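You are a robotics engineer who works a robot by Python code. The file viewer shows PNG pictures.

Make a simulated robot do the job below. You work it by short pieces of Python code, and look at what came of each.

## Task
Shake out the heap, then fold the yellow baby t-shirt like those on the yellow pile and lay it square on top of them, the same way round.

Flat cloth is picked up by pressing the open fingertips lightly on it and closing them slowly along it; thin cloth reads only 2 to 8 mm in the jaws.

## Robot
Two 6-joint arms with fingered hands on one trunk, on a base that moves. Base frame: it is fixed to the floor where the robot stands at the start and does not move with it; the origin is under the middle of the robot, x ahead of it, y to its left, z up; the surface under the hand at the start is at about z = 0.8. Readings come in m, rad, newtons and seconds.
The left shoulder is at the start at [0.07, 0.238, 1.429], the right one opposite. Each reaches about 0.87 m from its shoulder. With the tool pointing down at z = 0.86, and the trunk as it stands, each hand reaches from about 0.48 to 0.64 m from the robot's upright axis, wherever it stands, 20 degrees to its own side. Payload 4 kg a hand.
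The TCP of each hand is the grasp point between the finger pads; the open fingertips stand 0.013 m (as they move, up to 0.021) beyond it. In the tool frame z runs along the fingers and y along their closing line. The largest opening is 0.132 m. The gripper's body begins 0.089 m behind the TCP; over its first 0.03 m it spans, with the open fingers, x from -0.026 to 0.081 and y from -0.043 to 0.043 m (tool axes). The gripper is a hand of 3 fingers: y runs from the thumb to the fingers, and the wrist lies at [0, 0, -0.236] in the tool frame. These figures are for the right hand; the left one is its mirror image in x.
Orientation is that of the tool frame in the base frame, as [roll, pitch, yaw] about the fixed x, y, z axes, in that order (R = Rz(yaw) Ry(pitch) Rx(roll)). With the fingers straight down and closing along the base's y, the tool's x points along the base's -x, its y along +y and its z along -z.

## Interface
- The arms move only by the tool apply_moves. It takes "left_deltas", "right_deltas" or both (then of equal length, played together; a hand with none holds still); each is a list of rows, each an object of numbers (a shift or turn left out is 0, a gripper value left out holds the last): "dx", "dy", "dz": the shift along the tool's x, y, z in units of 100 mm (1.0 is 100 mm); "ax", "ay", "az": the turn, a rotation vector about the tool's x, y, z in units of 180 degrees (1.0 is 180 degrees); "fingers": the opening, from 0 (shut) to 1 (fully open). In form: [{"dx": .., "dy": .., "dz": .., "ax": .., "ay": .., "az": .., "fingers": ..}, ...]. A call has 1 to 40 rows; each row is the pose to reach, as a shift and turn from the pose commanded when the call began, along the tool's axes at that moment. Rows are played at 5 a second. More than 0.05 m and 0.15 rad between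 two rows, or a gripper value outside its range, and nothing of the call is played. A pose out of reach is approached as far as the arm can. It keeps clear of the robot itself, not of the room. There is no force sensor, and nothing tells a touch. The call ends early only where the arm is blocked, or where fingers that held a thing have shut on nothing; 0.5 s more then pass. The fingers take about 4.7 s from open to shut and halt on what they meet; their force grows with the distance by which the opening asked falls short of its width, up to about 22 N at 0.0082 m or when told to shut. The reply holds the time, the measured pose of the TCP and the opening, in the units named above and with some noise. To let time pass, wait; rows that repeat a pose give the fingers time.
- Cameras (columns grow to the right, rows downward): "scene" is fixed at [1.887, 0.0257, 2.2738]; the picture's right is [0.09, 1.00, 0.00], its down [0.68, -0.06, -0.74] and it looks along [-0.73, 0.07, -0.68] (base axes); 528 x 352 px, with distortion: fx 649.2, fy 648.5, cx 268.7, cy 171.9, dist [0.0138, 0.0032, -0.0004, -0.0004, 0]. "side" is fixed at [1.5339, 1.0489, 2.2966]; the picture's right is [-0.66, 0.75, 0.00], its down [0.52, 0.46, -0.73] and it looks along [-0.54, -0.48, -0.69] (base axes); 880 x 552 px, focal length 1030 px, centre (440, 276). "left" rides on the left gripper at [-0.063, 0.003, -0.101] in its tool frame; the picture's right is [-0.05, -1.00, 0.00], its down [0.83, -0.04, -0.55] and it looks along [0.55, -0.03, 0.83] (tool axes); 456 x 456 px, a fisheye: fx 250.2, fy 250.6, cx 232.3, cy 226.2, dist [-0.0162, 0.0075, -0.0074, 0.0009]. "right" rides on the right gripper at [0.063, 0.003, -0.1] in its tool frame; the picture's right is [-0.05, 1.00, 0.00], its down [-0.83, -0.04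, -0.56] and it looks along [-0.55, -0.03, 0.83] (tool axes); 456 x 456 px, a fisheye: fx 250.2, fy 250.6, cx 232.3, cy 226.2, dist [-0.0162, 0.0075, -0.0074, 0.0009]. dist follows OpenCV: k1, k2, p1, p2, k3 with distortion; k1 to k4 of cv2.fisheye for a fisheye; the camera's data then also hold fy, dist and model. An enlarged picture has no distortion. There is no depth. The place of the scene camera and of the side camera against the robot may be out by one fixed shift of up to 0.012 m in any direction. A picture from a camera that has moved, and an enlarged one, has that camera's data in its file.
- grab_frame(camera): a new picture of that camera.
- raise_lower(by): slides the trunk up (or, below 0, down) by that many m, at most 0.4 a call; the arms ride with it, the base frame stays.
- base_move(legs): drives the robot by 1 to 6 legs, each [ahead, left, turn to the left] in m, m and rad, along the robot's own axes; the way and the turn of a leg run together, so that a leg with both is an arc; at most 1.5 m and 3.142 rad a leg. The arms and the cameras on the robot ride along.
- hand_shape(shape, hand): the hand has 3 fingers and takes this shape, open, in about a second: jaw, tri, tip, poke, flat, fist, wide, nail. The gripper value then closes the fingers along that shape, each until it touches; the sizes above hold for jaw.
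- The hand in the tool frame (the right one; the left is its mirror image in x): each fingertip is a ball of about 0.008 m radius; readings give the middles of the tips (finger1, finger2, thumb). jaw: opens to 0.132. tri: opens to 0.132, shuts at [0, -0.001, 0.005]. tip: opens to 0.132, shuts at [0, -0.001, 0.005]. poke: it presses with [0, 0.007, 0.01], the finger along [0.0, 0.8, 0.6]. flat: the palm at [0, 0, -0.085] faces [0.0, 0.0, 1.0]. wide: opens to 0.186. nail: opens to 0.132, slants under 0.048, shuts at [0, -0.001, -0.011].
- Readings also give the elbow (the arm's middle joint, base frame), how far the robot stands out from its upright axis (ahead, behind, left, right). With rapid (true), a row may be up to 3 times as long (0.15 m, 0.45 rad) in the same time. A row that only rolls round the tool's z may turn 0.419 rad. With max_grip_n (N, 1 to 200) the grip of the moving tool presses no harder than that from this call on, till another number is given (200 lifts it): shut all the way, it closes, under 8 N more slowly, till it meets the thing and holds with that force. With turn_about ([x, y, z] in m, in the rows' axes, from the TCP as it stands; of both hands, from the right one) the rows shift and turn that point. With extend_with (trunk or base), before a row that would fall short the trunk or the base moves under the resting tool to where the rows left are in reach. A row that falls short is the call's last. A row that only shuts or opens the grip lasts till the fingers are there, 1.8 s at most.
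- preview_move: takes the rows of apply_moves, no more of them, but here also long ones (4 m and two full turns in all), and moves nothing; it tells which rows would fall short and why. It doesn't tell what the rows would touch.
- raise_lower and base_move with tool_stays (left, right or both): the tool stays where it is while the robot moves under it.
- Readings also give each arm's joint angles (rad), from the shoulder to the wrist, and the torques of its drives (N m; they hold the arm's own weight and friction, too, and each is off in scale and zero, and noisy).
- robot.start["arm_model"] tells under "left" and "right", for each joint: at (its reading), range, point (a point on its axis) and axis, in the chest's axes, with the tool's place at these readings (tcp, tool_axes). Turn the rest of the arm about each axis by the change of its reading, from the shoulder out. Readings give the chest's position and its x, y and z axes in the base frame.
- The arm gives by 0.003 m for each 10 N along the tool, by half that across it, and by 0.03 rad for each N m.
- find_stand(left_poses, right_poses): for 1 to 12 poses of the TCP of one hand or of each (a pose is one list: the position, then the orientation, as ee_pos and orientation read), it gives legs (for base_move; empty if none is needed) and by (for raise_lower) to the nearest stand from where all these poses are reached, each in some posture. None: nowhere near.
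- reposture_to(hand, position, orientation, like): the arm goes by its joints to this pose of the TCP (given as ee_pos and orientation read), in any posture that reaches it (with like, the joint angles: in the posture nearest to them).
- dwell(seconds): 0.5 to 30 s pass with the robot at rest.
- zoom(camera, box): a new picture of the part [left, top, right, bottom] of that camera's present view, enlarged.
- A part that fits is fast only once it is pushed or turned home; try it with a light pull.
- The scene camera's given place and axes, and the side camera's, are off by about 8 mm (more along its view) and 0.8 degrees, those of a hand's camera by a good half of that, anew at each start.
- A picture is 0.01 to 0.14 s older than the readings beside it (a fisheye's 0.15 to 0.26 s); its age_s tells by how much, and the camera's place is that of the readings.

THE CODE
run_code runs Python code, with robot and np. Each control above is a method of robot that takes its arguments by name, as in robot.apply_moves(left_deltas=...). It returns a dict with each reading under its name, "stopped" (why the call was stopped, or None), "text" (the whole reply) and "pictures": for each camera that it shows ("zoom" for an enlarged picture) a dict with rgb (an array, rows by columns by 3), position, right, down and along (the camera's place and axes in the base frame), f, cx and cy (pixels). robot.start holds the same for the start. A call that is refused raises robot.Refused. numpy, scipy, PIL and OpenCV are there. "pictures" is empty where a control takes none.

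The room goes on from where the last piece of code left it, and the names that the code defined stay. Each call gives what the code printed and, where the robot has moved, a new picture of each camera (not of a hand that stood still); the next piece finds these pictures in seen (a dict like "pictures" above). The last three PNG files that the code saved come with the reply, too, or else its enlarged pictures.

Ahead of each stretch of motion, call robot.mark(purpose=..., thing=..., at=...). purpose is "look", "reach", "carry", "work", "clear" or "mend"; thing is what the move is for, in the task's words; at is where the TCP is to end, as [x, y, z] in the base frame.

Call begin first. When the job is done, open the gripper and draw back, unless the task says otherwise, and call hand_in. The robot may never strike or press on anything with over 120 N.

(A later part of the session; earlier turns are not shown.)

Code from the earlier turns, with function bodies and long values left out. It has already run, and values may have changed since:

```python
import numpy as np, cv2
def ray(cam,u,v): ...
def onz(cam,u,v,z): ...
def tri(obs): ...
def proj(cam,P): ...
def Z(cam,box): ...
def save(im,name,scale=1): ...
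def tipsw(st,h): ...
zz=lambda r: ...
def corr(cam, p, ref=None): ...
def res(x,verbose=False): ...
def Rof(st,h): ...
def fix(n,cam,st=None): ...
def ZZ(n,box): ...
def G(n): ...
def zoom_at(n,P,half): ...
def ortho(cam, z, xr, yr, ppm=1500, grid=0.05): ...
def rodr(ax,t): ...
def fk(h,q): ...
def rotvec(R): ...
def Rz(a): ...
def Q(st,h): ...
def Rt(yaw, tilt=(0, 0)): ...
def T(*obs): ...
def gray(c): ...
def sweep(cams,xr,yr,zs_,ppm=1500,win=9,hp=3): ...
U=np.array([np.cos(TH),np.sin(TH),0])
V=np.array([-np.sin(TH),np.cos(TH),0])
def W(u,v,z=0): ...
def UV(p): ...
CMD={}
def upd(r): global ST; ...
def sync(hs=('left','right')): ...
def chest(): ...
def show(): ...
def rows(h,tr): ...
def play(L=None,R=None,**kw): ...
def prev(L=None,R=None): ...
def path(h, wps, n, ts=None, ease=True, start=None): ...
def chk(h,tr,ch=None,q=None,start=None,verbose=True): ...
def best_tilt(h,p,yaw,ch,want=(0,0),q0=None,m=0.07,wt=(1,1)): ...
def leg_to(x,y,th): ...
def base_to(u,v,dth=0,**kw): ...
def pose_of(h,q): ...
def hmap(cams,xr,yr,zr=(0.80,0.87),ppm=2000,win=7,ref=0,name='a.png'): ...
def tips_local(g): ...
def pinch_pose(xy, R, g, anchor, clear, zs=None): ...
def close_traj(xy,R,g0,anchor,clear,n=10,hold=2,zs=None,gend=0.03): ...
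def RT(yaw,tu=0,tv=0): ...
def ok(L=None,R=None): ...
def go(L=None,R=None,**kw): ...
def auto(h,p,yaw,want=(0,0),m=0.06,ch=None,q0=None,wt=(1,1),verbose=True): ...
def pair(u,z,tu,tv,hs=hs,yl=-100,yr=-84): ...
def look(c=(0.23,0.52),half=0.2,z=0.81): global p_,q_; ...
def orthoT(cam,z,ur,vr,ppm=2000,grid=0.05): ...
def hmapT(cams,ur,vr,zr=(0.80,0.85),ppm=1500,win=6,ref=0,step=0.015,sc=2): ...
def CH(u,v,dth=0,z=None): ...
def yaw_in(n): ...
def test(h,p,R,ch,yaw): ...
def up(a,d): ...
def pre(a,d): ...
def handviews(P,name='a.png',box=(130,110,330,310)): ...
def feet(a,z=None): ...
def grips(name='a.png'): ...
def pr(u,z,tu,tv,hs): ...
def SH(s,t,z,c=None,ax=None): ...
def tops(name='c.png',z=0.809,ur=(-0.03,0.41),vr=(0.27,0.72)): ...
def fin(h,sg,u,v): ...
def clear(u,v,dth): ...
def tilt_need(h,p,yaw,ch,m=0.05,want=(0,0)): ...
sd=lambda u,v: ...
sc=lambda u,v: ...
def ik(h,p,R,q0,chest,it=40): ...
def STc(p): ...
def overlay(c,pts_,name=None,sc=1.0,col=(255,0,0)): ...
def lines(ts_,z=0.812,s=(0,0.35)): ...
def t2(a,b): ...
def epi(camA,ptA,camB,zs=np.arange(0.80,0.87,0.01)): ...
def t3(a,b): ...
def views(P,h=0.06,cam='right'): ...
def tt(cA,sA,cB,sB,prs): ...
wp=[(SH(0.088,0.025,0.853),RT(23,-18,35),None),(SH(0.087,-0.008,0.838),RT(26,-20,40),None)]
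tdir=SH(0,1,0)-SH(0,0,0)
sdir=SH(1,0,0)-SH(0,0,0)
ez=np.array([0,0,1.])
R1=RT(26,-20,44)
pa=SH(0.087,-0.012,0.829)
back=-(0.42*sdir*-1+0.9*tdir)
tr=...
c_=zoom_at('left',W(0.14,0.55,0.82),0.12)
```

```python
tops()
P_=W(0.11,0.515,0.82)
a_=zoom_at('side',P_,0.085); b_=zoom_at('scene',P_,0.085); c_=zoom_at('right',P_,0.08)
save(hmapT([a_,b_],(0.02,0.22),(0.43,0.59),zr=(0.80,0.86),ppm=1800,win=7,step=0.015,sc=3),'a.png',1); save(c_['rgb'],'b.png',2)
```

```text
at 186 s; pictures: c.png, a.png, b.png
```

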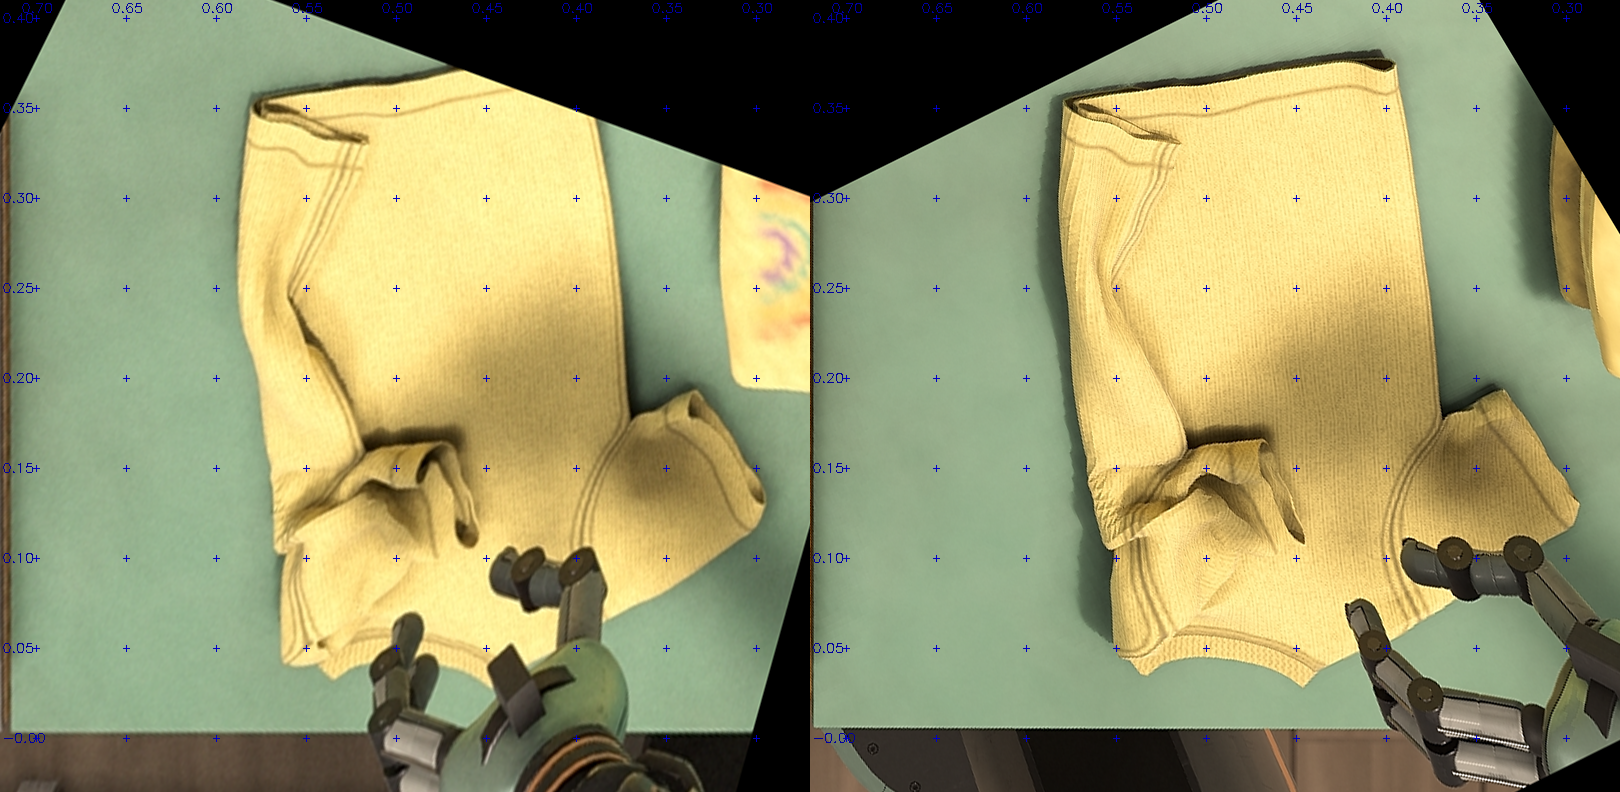

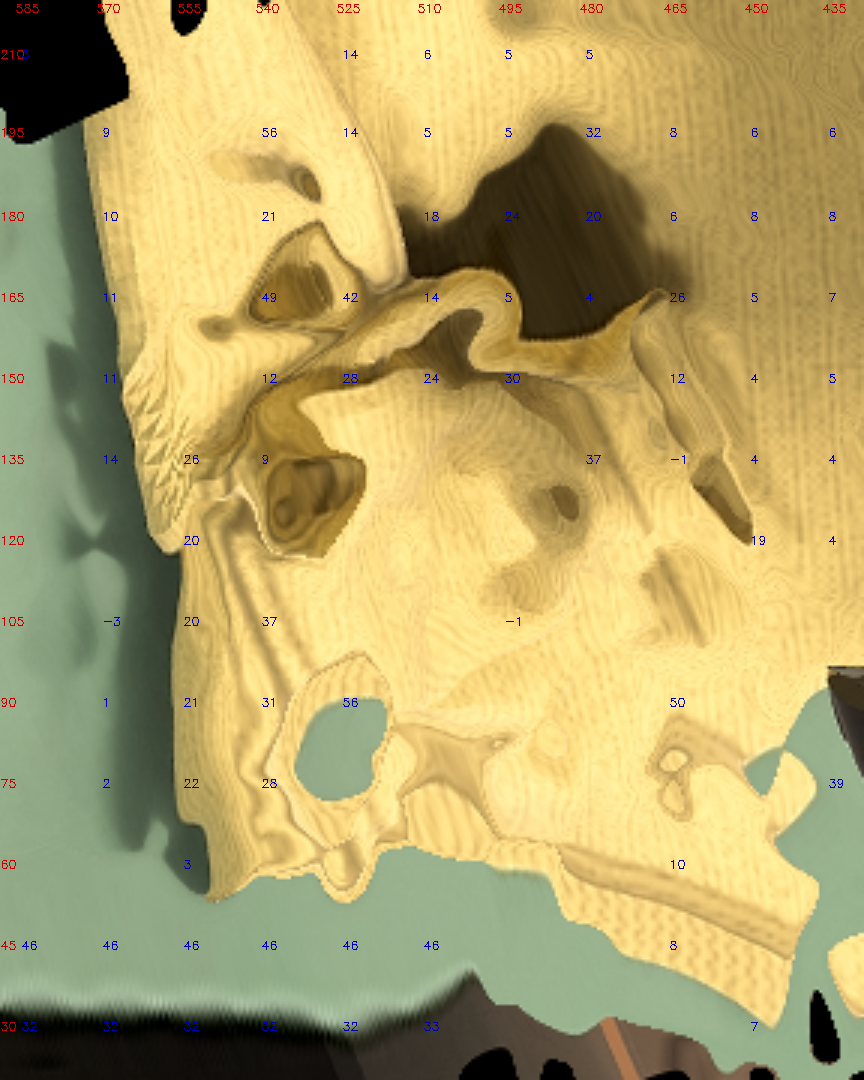

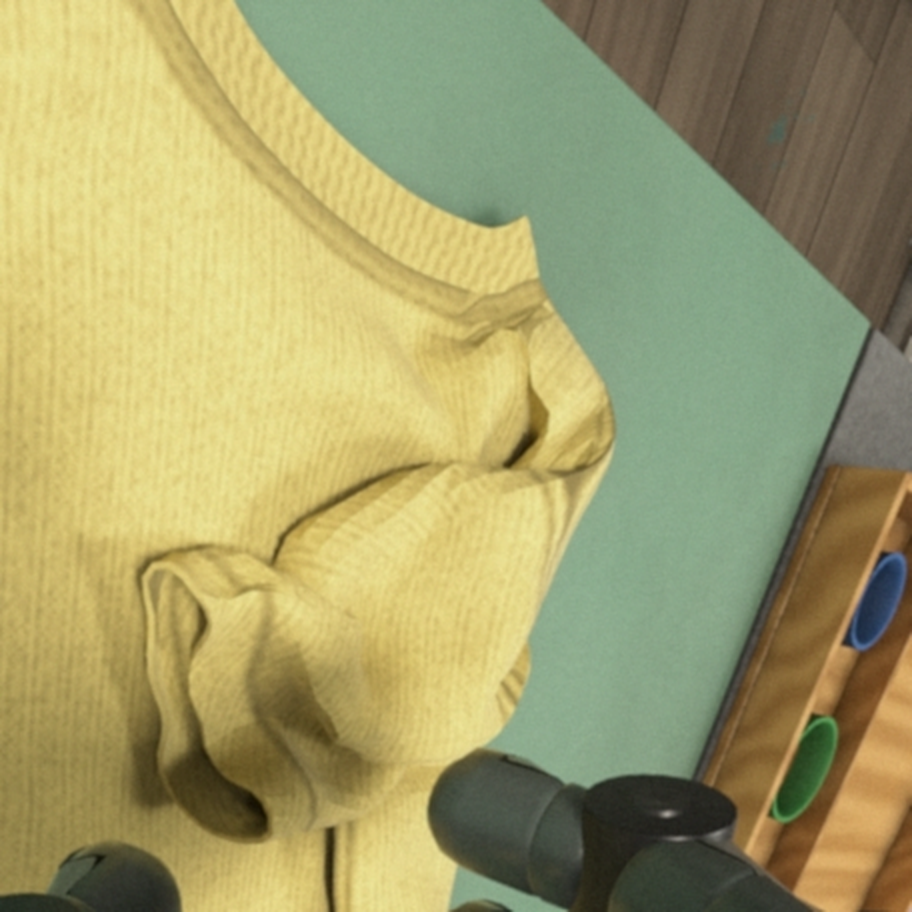

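```python
P_=W(0.085,0.525,0.83)
a_=zoom_at('side',P_,0.055); b_=zoom_at('scene',P_,0.055); c_=zoom_at('left',P_,0.06)
save(a_['rgb'],'a.png',1.3); save(b_['rgb'],'b.png',2); save(c_['rgb'],'c.png',2)
```

```text
at 186 s; pictures: a.png, b.png, c.png
```

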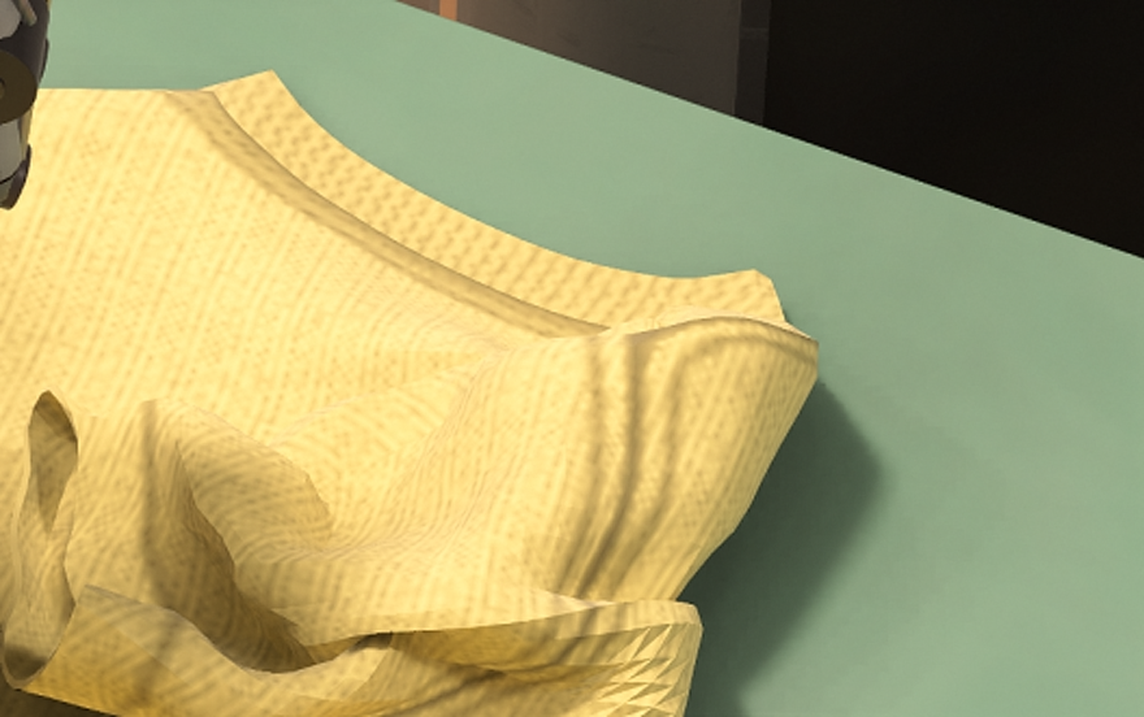

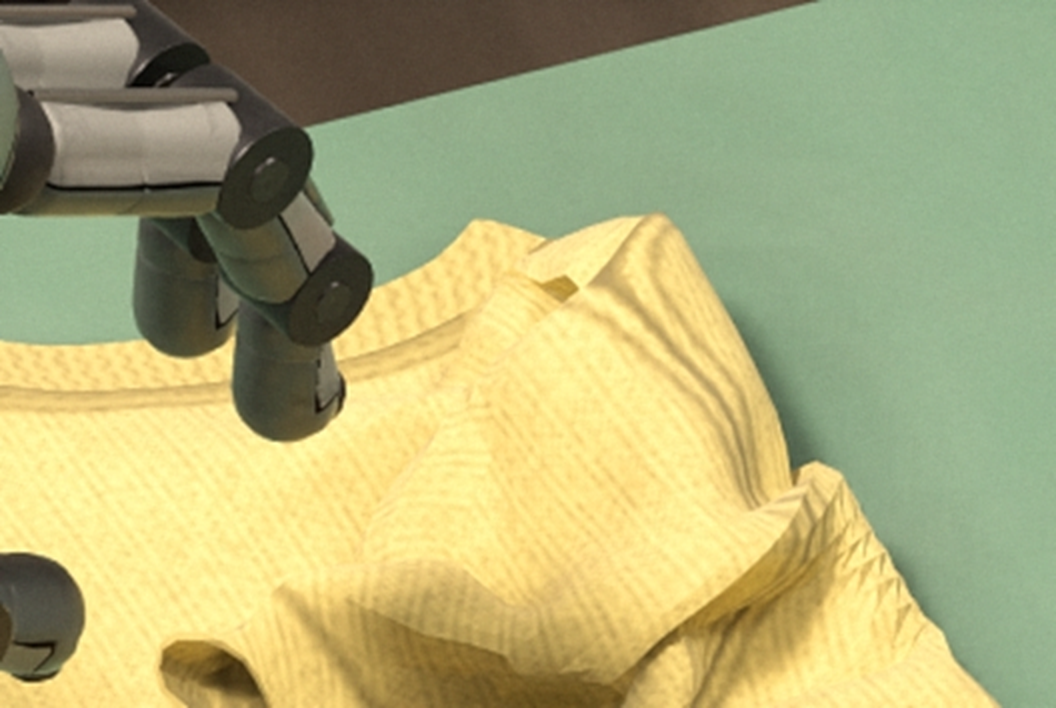

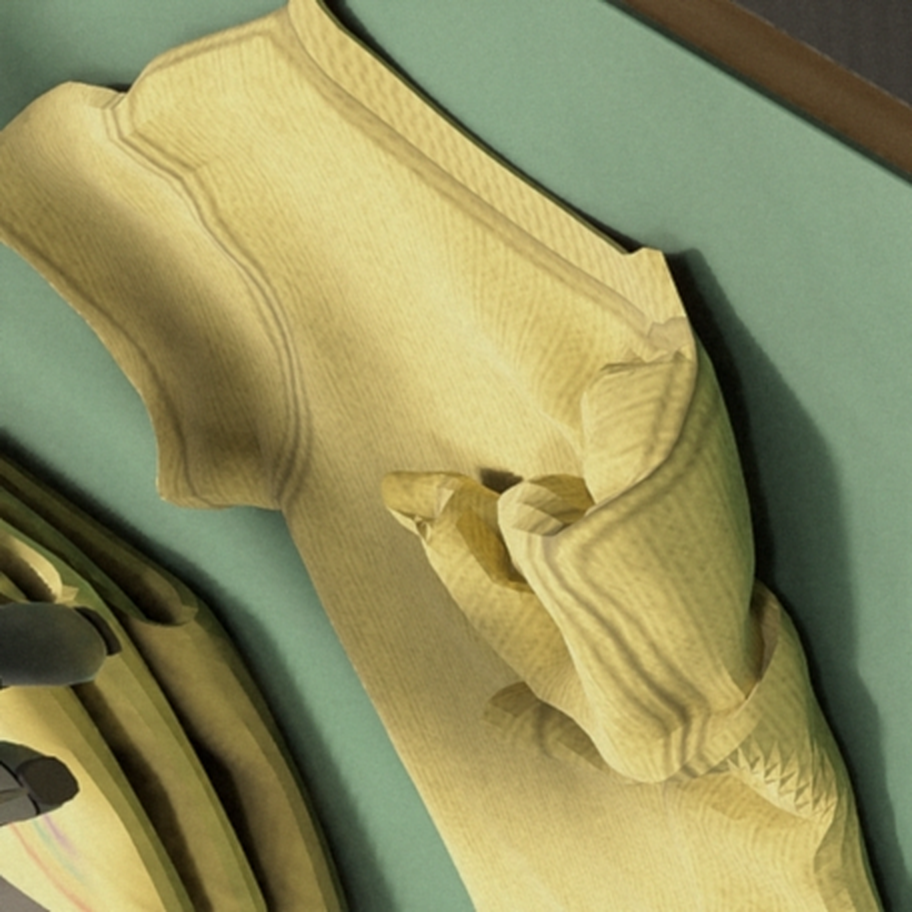

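```python
_=tt(a_,1.3,b_,2,[((632,340),(592,288)),((800,345),(655,218)),((755,270),(478,220)),((690,605),(815,463)),((590,597),(760,510)),((390,635),(680,625)),((48,392),(165,650))])
print('left/side')
_=tt(a_,1.3,c_,2,[((632,340),(548,540)),((800,345),(668,440)),((755,270),(660,252)),((690,605),(765,590)),((590,597),(690,735)),((48,392),(385,485))])
# surface points by intersecting silhouettes
for (x,y) in [(400,470),(280,560)]: pass
```

```text
(632, 340) (592, 288) uv [0.086  0.5344 0.8406] st [0.0534 0.0364 0.8406] [0.3 0.3]
(800, 345) (655, 218) uv [0.0642 0.5535 0.8291] st [0.0333 0.0573 0.8291] [1. 1.]
(755, 270) (478, 220) uv [0.0363 0.5342 0.8108] st [0.0039 0.0405 0.8108] [0.5 0.5]
(690, 605) (815, 463) uv [0.1181 0.5592 0.8242] st [0.0875 0.0583 0.8242] [0.4 0.4]
(590, 597) (760, 510) uv [0.1271 0.5464 0.8275] st [0.0953 0.0448 0.8275] [0.3 0.3]
(390, 635) (680, 625) uv [0.1509 0.5243 0.8321] st [0.1172 0.0207 0.8321] [0.2 0.2]
(48, 392) (165, 650) uv [0.1207 0.4524 0.8231] st [ 0.0808 -0.0483  0.8231] [0. 0.]
left/side
(632, 340) (548, 540) uv [0.0828 0.5333 0.836 ] st [0.0501 0.0356 0.836 ] [0.5 0.5]
(800, 345) (668, 440) uv [0.0573 0.5508 0.8196] st [0.0262 0.0552 0.8196] [0.4 0.4]
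(755, 270) (660, 252) uv [0.0318 0.5332 0.8032] st [-0.0007  0.0399  0.8032] [1.8 1.8]
(690, 605) (765, 590) uv [0.0983 0.5502 0.8025] st [0.067  0.0511 0.8025] [1.7 1.7]
(590, 597) (690, 735) uv [0.1267 0.5469 0.8264] st [0.095  0.0453 0.8264] [1. 1.]
(48, 392) (385, 485) uv [0.1186 0.4517 0.8198] st [ 0.0786 -0.0488  0.8198] [0.8 0.8]
at 186 s; pictures: none, as the robot has not moved
```

```python
for yaw in (95,75,60):
  for tu,tv in [(30,0),(20,0),(20,10),(10,5),(0,0)]:
    print(yaw,tu,tv,test('right',SH(0.066,0.034,0.856),RT(yaw,tu,tv),chest(),yaw-33),test('right',SH(0.034,0.05,0.825),RT(yaw,tu,tv),chest(),yaw-33)[1:])
```

```text
95 30 0 (array([-0.37, -0.64,  2.  , -0.78, -1.06, -2.85]), np.float64(0.0), np.float64(-0.46)) (np.float64(0.0), np.float64(-0.53))
95 20 0 (array([-0.24, -0.52,  1.99, -0.64, -1.38, -2.85]), np.float64(0.0002), np.float64(-0.34)) (np.float64(0.0), np.float64(-0.43))
95 20 10 (array([-0.29, -0.4 ,  2.07, -0.36, -1.35, -2.84]), np.float64(0.0002), np.float64(-0.22)) (np.float64(0.0), np.float64(-0.33))
95 10 5 (array([-0.14, -0.33,  1.98, -0.33, -1.63, -2.79]), np.float64(0.0), np.float64(-0.15)) (np.float64(0.0), np.float64(-0.26))
95 0 0 (array([ 0.01, -0.25,  1.85, -0.27, -1.86, -2.73]), np.float64(0.0), np.float64(-0.07)) (np.float64(0.0), np.float64(-0.17))
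75 30 0 (array([-0.37, -0.64,  2.  , -0.78, -1.06, -2.5 ]), np.float64(0.0), np.float64(-0.46)) (np.float64(0.0), np.float64(-0.53))
75 20 0 (array([-0.24, -0.52,  1.99, -0.64, -1.38, -2.5 ]), np.float64(0.0002), np.float64(-0.34)) (np.float64(0.0), np.float64(-0.43))
75 20 10 (array([-0.29, -0.4 ,  2.07, -0.36, -1.35, -2.49]), np.float64(0.0002), np.float64(-0.22)) (np.float64(0.0), np.float64(-0.33))
75 10 5 (array([-0.14, -0.33,  1.98, -0.33, -1.63, -2.44]), np.float64(0.0), np.float64(-0.15)) (np.float64(0.0), np.float64(-0.26))
75 0 0 (array([ 0.01, -0.25,  1.85, -0.27, -1.86, -2.38]), np.float64(0.0), np.float64(-0.07)) (np.float64(0.0), np.float64(-0.17))
60 30 0 (array([-0.37, -0.64,  2.  , -0.78, -1.06, -2.24]), np.float64(0.0), np.float64(-0.46)) (np.float64(0.0), np.float64(-0.53))
60 20 0 (array([-0.24, -0.52,  1.99, -0.64, -1.38, -2.24]), np.float64(0.0002), np.float64(-0.34)) (np.float64(0.0), np.float64(-0.43))
60 20 10 (array([-0.29, -0.4 ,  2.07, -0.36, -1.35, -2.23]), np.float64(0.0002), np.float64(-0.22)) (np.float64(0.0), np.float64(-0.33))
60 10 5 (array([-0.14, -0.33,  1.98, -0.33, -1.63, -2.17]), np.float64(0.0), np.float64(-0.15)) (np.float64(0.0), np.float64(-0.26))
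60 0 0 (array([ 0.01, -0.25,  1.85, -0.27, -1.86, -2.11]), np.float64(0.0), np.float64(-0.07)) (np.float64(0.0), np.float64(-0.17))
at 186 s; pictures: none, as the robot has not moved
```

```python
Rs_=auto('right',SH(0.034,0.05,0.826),50,want=(-8,8),m=0.06)
def tp(s,t,zb,R,g=0.05):
    return pinch_pose(SH(s,t,0)[:2],R,g,'c',0.0,zs=zb)
w0=tp(0.078,0.028,0.856,Rs_); w1=tp(0.068,0.033,0.838,Rs_); w2=tp(0.055,0.039,0.824,Rs_); w3=tp(0.036,0.048,0.8125,Rs_)
print(np.round([STc(w3[0]+Rs_@x) for x in tips_local(0.05)],4))
tr=path('right',[w0],9)+path('right',[w1,w2,w3],10,start=w0,ease=False)
robot.mark(purpose='mend',thing='left shoulder of the yellow t-shirt',at=w3[0].tolist())
go(R=tr)
look((0.14,0.52),0.14,0.82); c_=zoom_at('left',W(0.11,0.54,0.82),0.1); save(c_['rgb'],'c.png',1.9)
```

```text
right [0.066 0.546 0.826] yaw 50 tilt uv [-11.  10.] [-0.03 -0.12  1.79  0.14 -1.82 -1.83] 0.0001 0.06
[[0.0193 0.0477 0.8255]
 [0.0363 0.0646 0.8259]
 [0.0442 0.0399 0.8205]]
right n 19 step 0.015 rot 0.092 dq 0.15 margin 0.05 (8, 4) err 0.0001 bad [] q [-0.02 -0.12  1.79  0.14 -1.83 -1.83]
left [0.184  0.4168 0.9255] uv [-0.0587  0.82    0.9255] err mm [-0.2  0.7 -0.2] rot 0.2 w 0.0312 q [ 0.13  0.07  1.9   0.57 -1.97 -1.58]
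right [0.3783 0.185  0.8274] uv [0.0675 0.5451 0.8274] err mm [-0.9  0.9 -0.3] rot 0.2 w 0.0068 q [-0.03 -0.11  1.81  0.14 -1.83 -1.84]
t 189.9 base [0.0048, -0.0094, 0.843] [-0.344   0.4562] chest z 1.3403
at 190 s; pictures: scene, right, side, a.png, b.png, c.png
```

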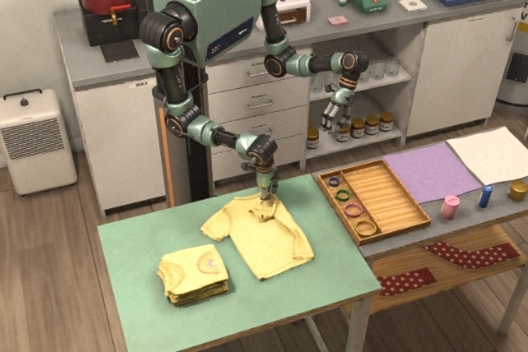

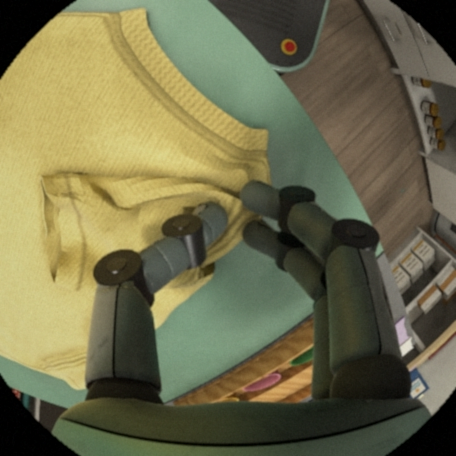

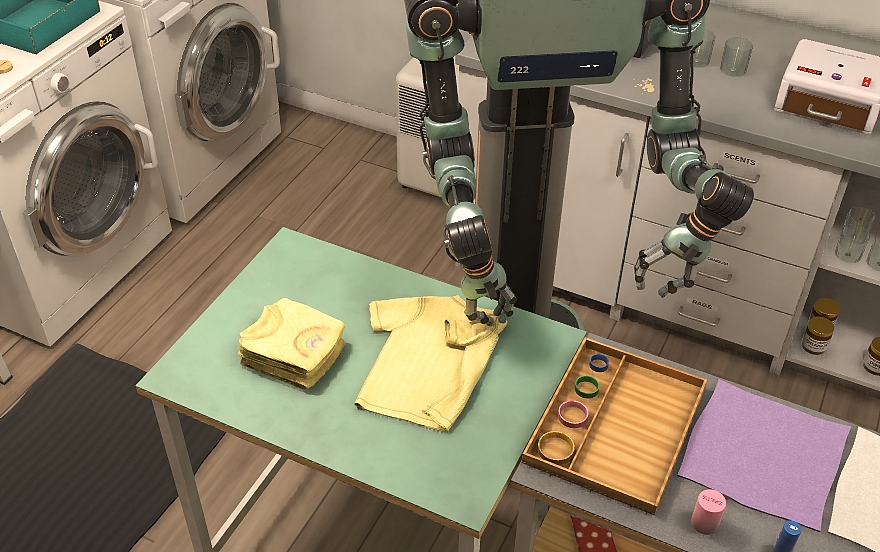

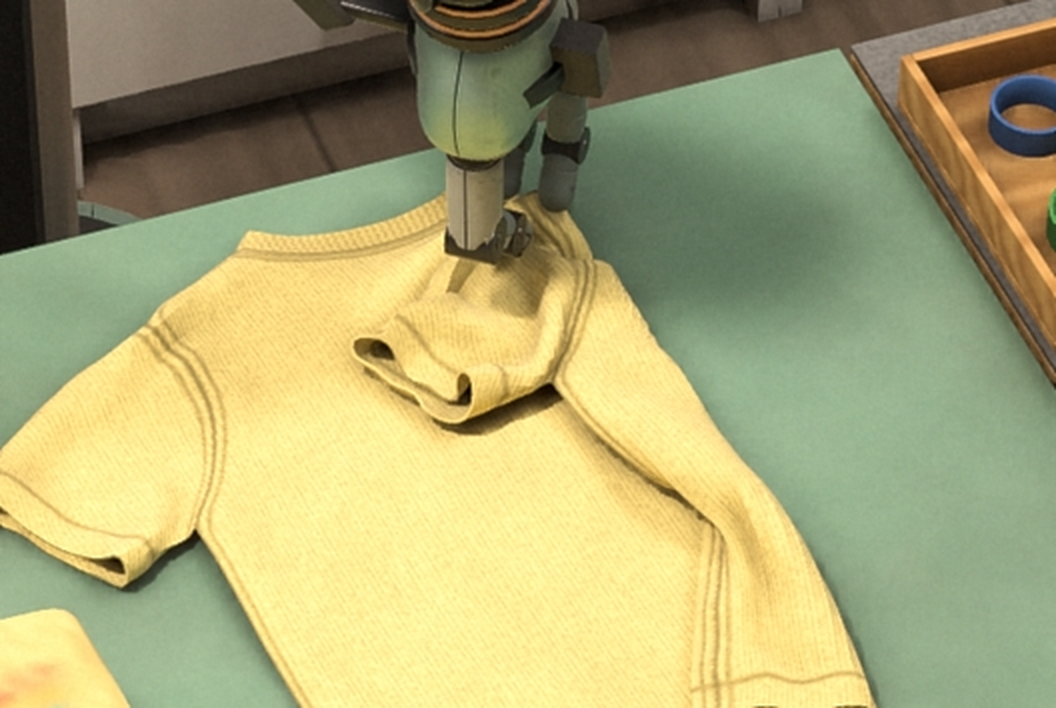

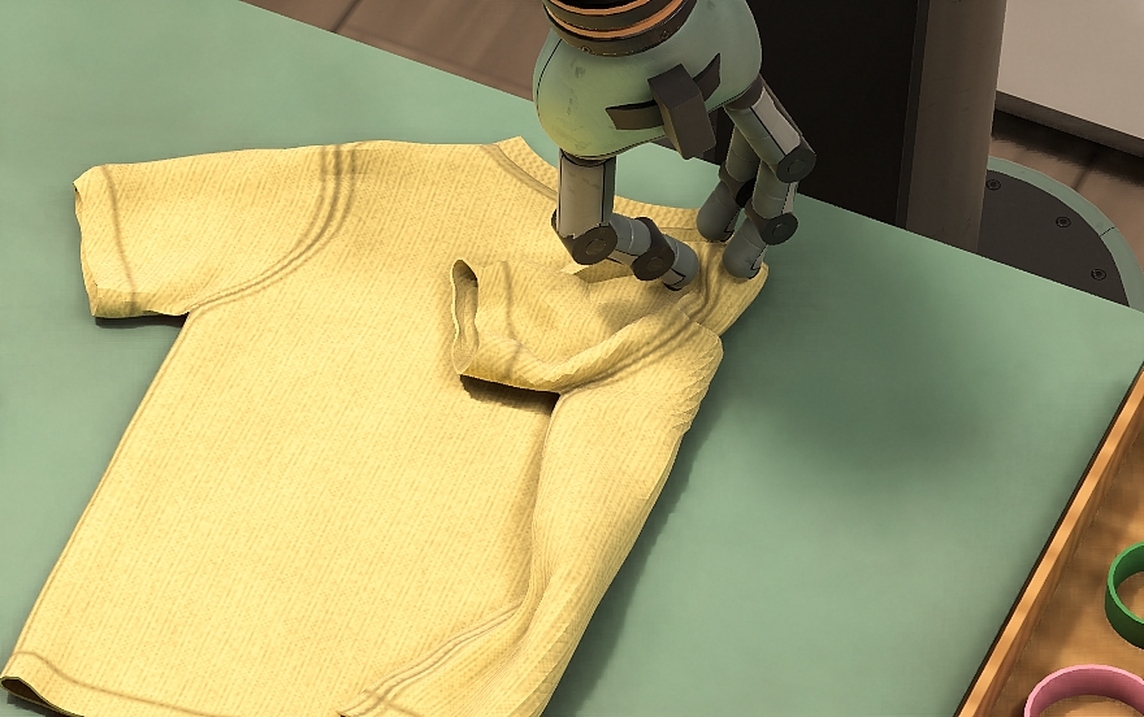

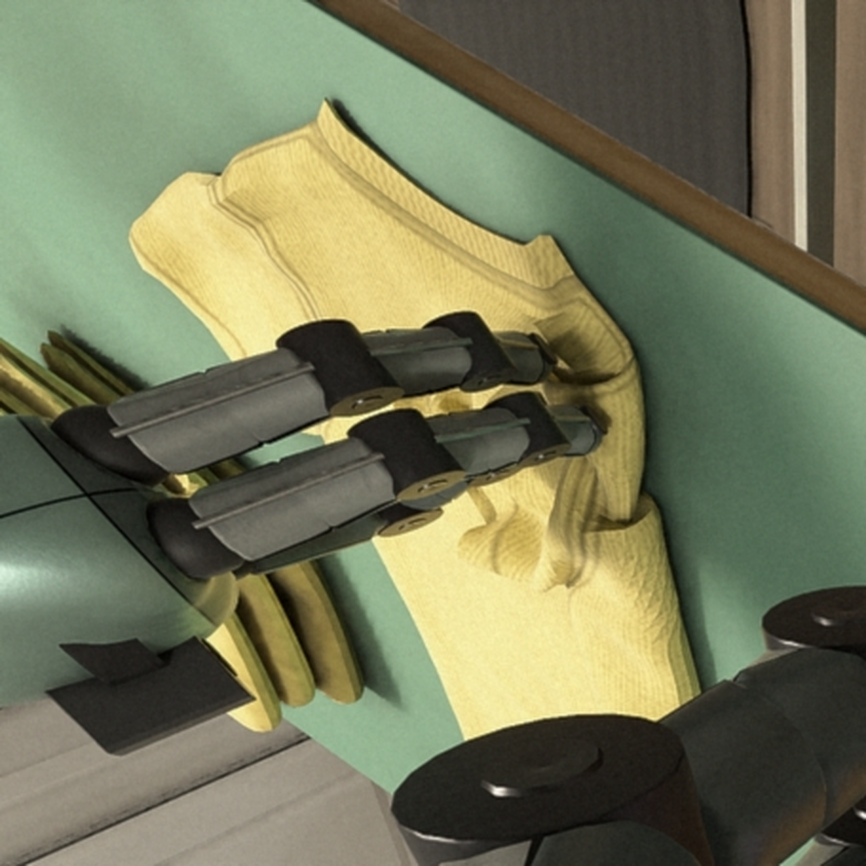

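```python
w4=tp(0.023,0.050,0.8125,Rs_)
w5=tp(0.021,0.050,0.845,Rs_)
ph=SH(0.20,0.02,0.885); Rh=auto('right',ph,20,want=(5,5),m=0.08)
tr=path('right',[w4],4,ease=False)
tr+=path('right',[w5,(SH(0.09,0.035,0.885),RT(38,-6,12),0.05),(ph,Rh,0.05)],13,ts=[0.3,0.62,1],start=w4)
go(R=tr)
look((0.2,0.5),0.2,0.81); tops()
```

```text
right [0.233 0.531 0.885] yaw 20 tilt uv [5. 5.] [ 0.29  0.05  1.62  0.08 -1.79 -1.33] 0.0 0.22
right n 17 step 0.029 rot 0.092 dq 0.09 margin 0.01 (7, 1) err 0.0001 bad [] q [ 0.29  0.04  1.62  0.06 -1.79 -1.34]
left [0.184  0.4165 0.9257] uv [-0.0588  0.8197  0.9257] err mm [-0.2  0.4  0. ] rot 0.1 w 0.0312 q [ 0.13  0.07  1.9   0.58 -1.97 -1.58]
right [0.5416 0.2153 0.8852] uv [0.2331 0.5312 0.8852] err mm [-0.5  0.2  0.2] rot 0.3 w 0.0068 q [ 0.28  0.05  1.64  0.06 -1.8  -1.34]
t 194.0 base [0.0048, -0.0094, 0.843] [-0.344   0.4562] chest z 1.3403
at 194 s; pictures: scene, right, side, a.png, b.png, c.png
```

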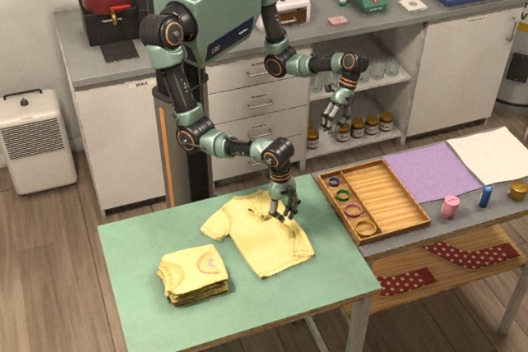

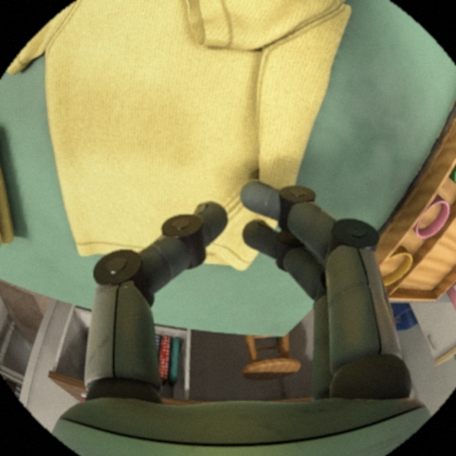

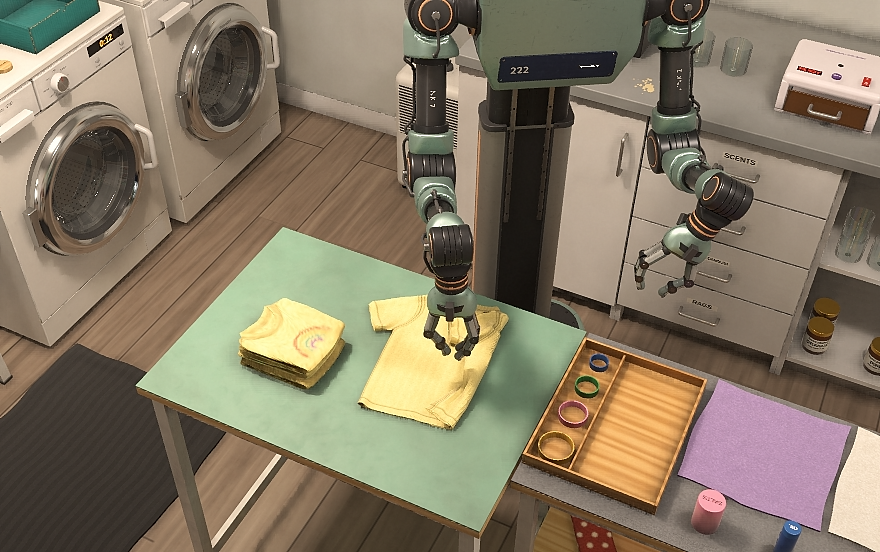

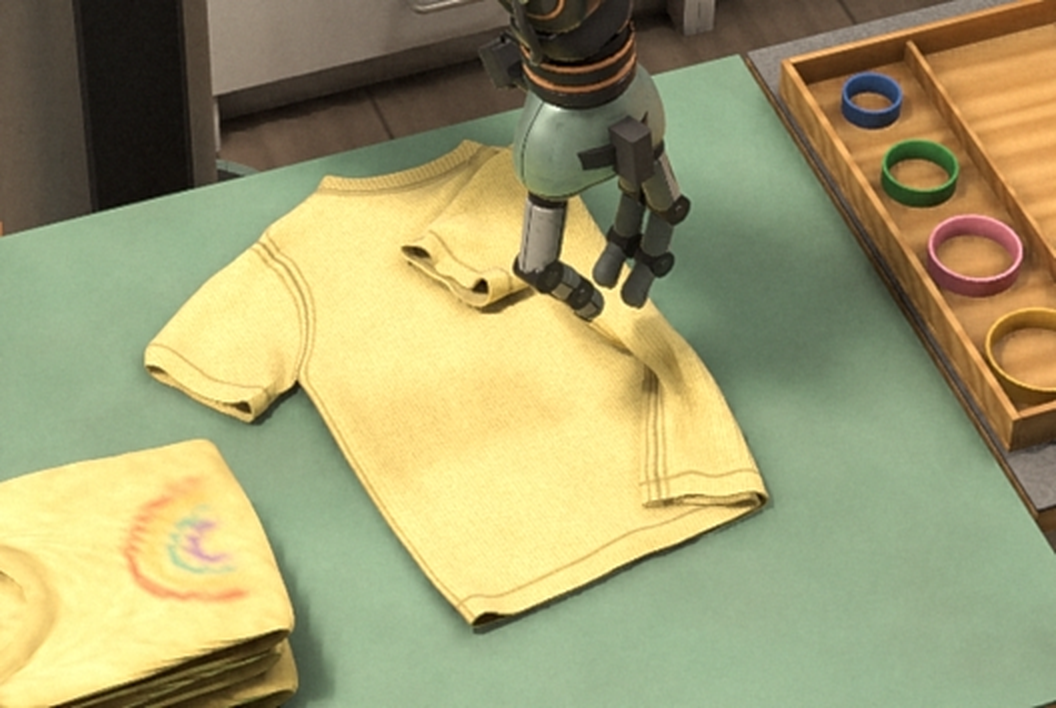

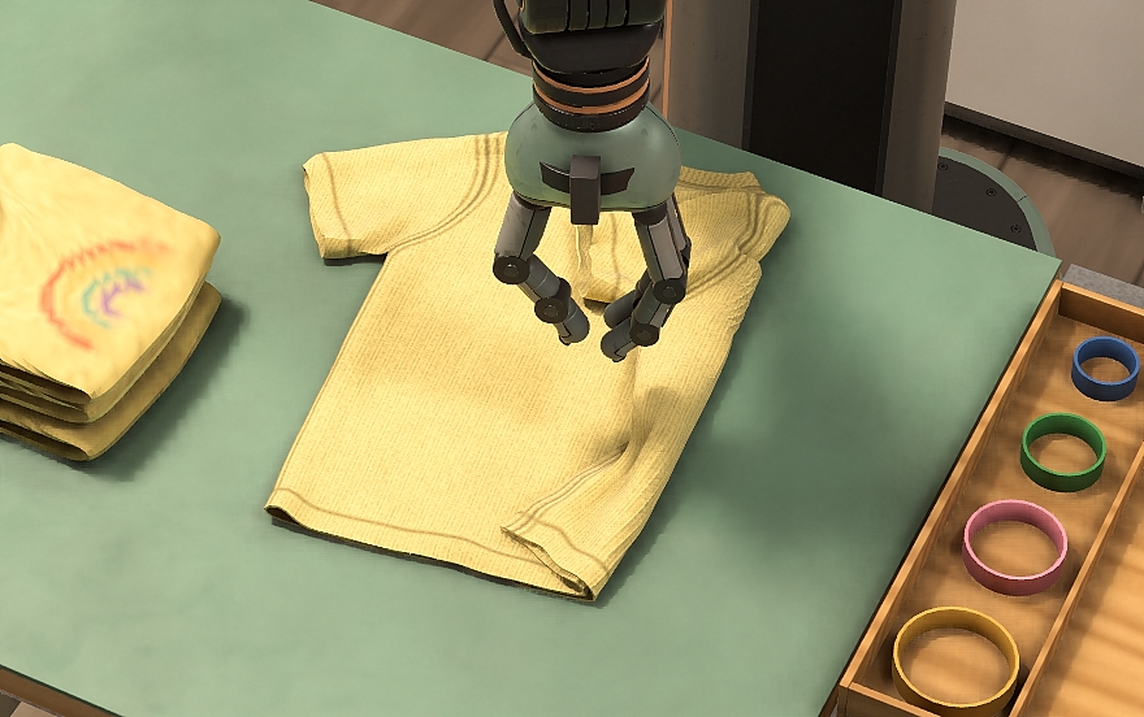

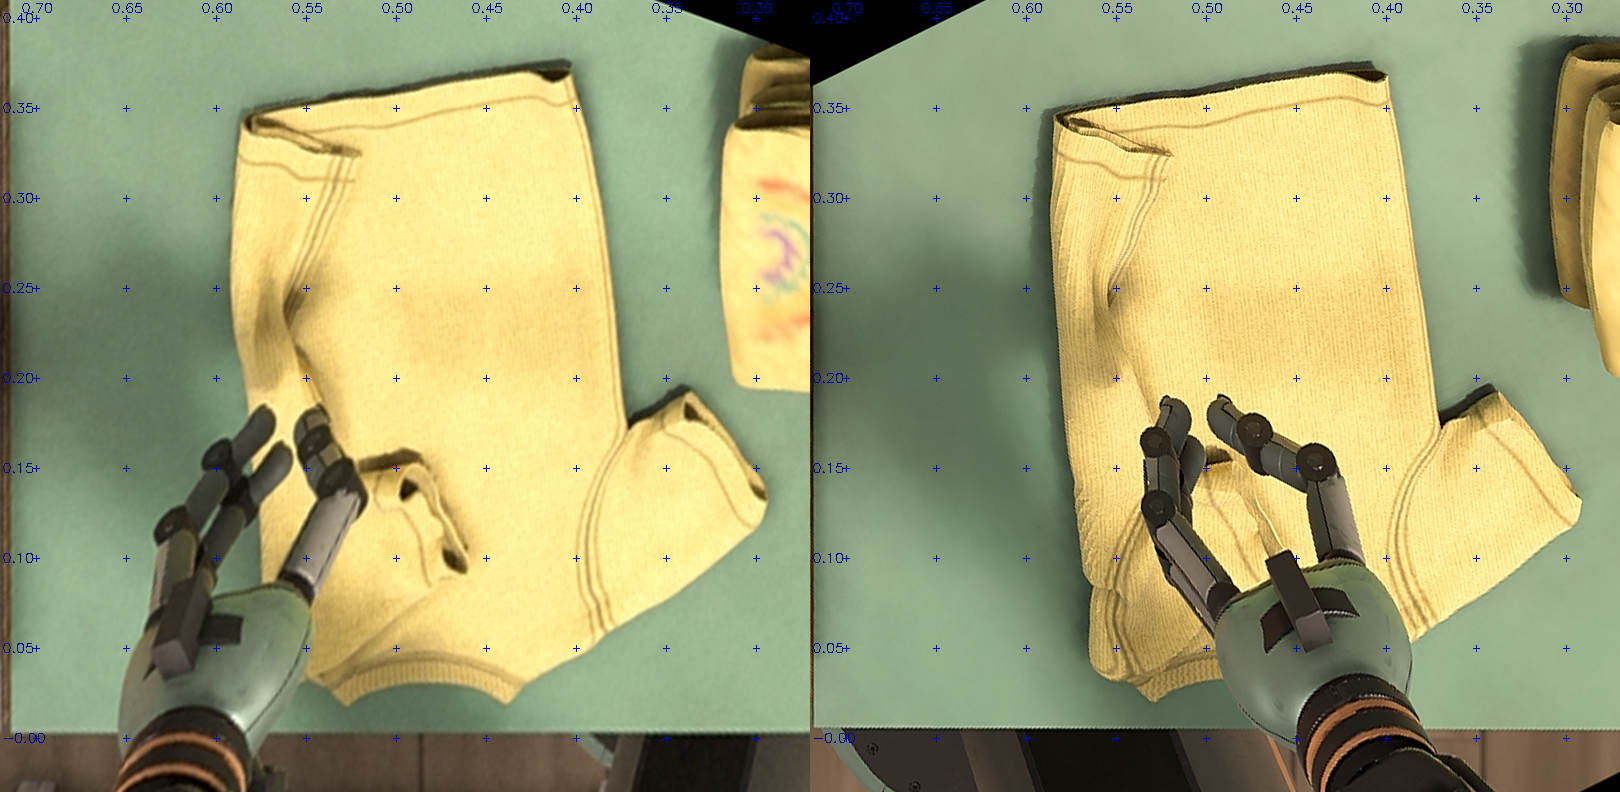

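```python
P_=W(0.285,0.55,0.815)
a_=zoom_at('side',P_,0.075); b_=zoom_at('scene',P_,0.075)
save(a_['rgb'],'a.png',1.3); save(b_['rgb'],'b.png',2)
save(hmapT([a_,b_],(0.19,0.37),(0.49,0.61),zr=(0.80,0.85),ppm=1800,win=7,step=0.012,sc=3),'c.png',1)
```

```text
at 194 s; pictures: a.png, b.png, c.png
```

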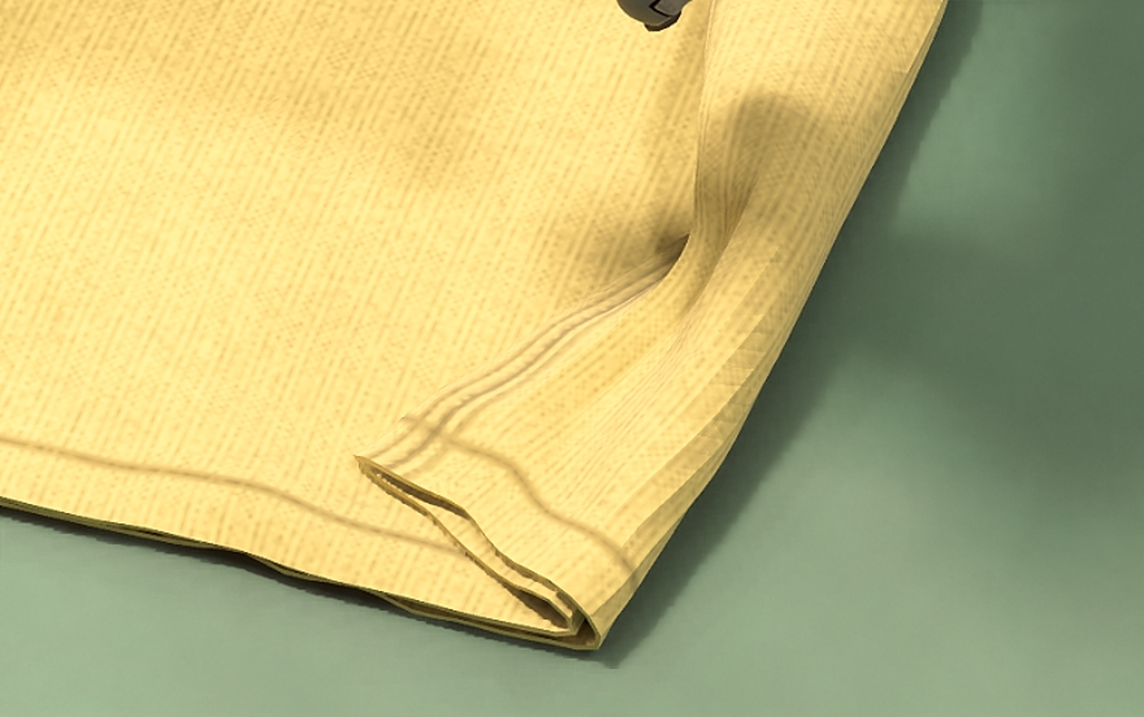

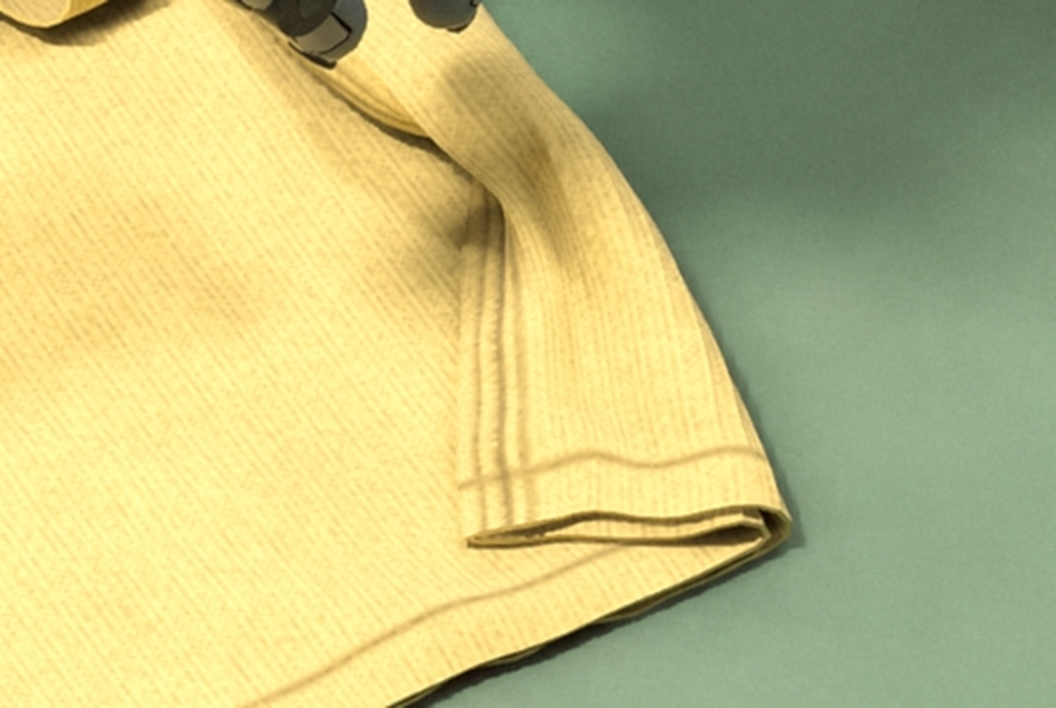

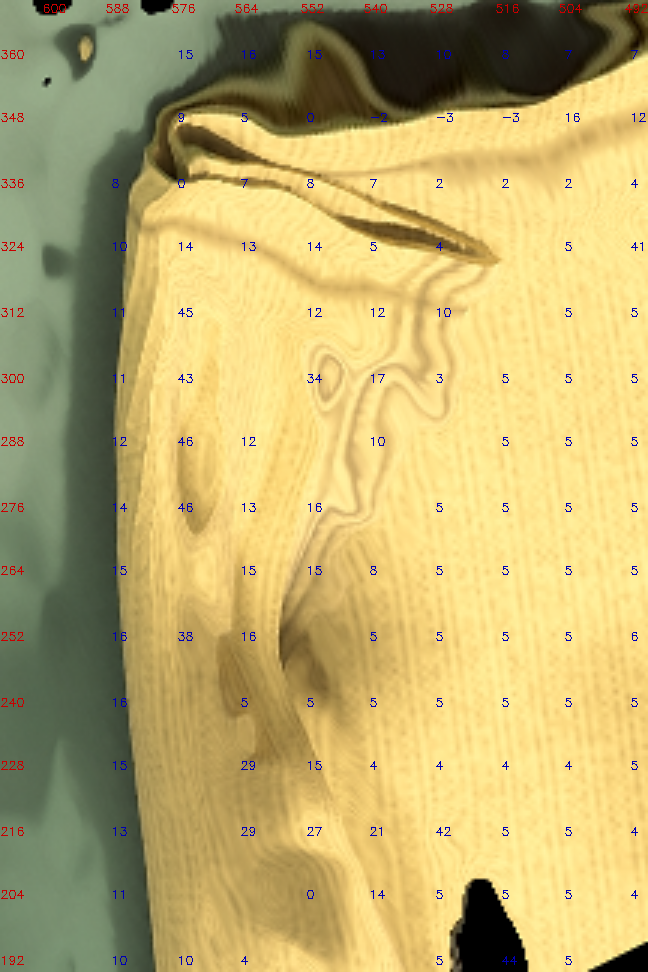

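```python
Rd=auto('right',W(0.34,0.558,0.826),10,want=(0,0),m=0.08)
def tl(u,v,zb,R,g=0.05):
    t=tips_local(g)@R.T; i=np.argmin(t[:,2]); return (W(u,v,zb+0.008)-t[i],R,g)
print(np.round(tips_local(0.05)@Rd.T@np.array([U,V,[0,0,1]]).T,4))
w0=tl(0.302,0.539,0.832,Rd); w1=tl(0.306,0.541,0.8105,Rd); w2=tl(0.336,0.557,0.8105,Rd)
tr=path('right',[w0,w1],9,ts=[0.7,1])+path('right',[w2],7,start=w1)
robot.mark(purpose='mend',thing='left flap at the hem of the yellow t-shirt',at=w2[0].tolist())
go(R=tr)
look((0.24,0.52),0.16,0.81); cr=G('right'); save(cr['rgb'],'c.png',1.9)
```

```text
right [0.34  0.558 0.826] yaw 10 tilt uv [0. 0.] [ 0.82  0.08  0.57  0.05 -1.4  -1.23] 0.0 0.4
[[-0.0138  0.009  -0.005 ]
 [ 0.0099  0.0132 -0.005 ]
 [ 0.0021 -0.0121 -0.0042]]
right n 16 step 0.019 rot 0.044 dq 0.13 margin 0.23 (0, 4) err 0.0002 bad [] q [ 0.86  0.1   0.49  0.06 -1.35 -1.26]
left [0.1841 0.4166 0.9255] uv [-0.0586  0.8197  0.9255] err mm [-0.1  0.5 -0.2] rot 0.1 w 0.0312 q [ 0.13  0.07  1.9   0.58 -1.97 -1.58]
right [0.6486 0.2633 0.8236] uv [0.3489 0.5493 0.8236] err mm [-1.2  1.1  0.1] rot 0.3 w 0.0068 q [ 0.82  0.1   0.58  0.07 -1.4  -1.26]
t 198.0 base [0.0048, -0.0094, 0.843] [-0.344   0.4562] chest z 1.3403
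at 198 s; pictures: scene, right, side, a.png, b.png, c.png
```

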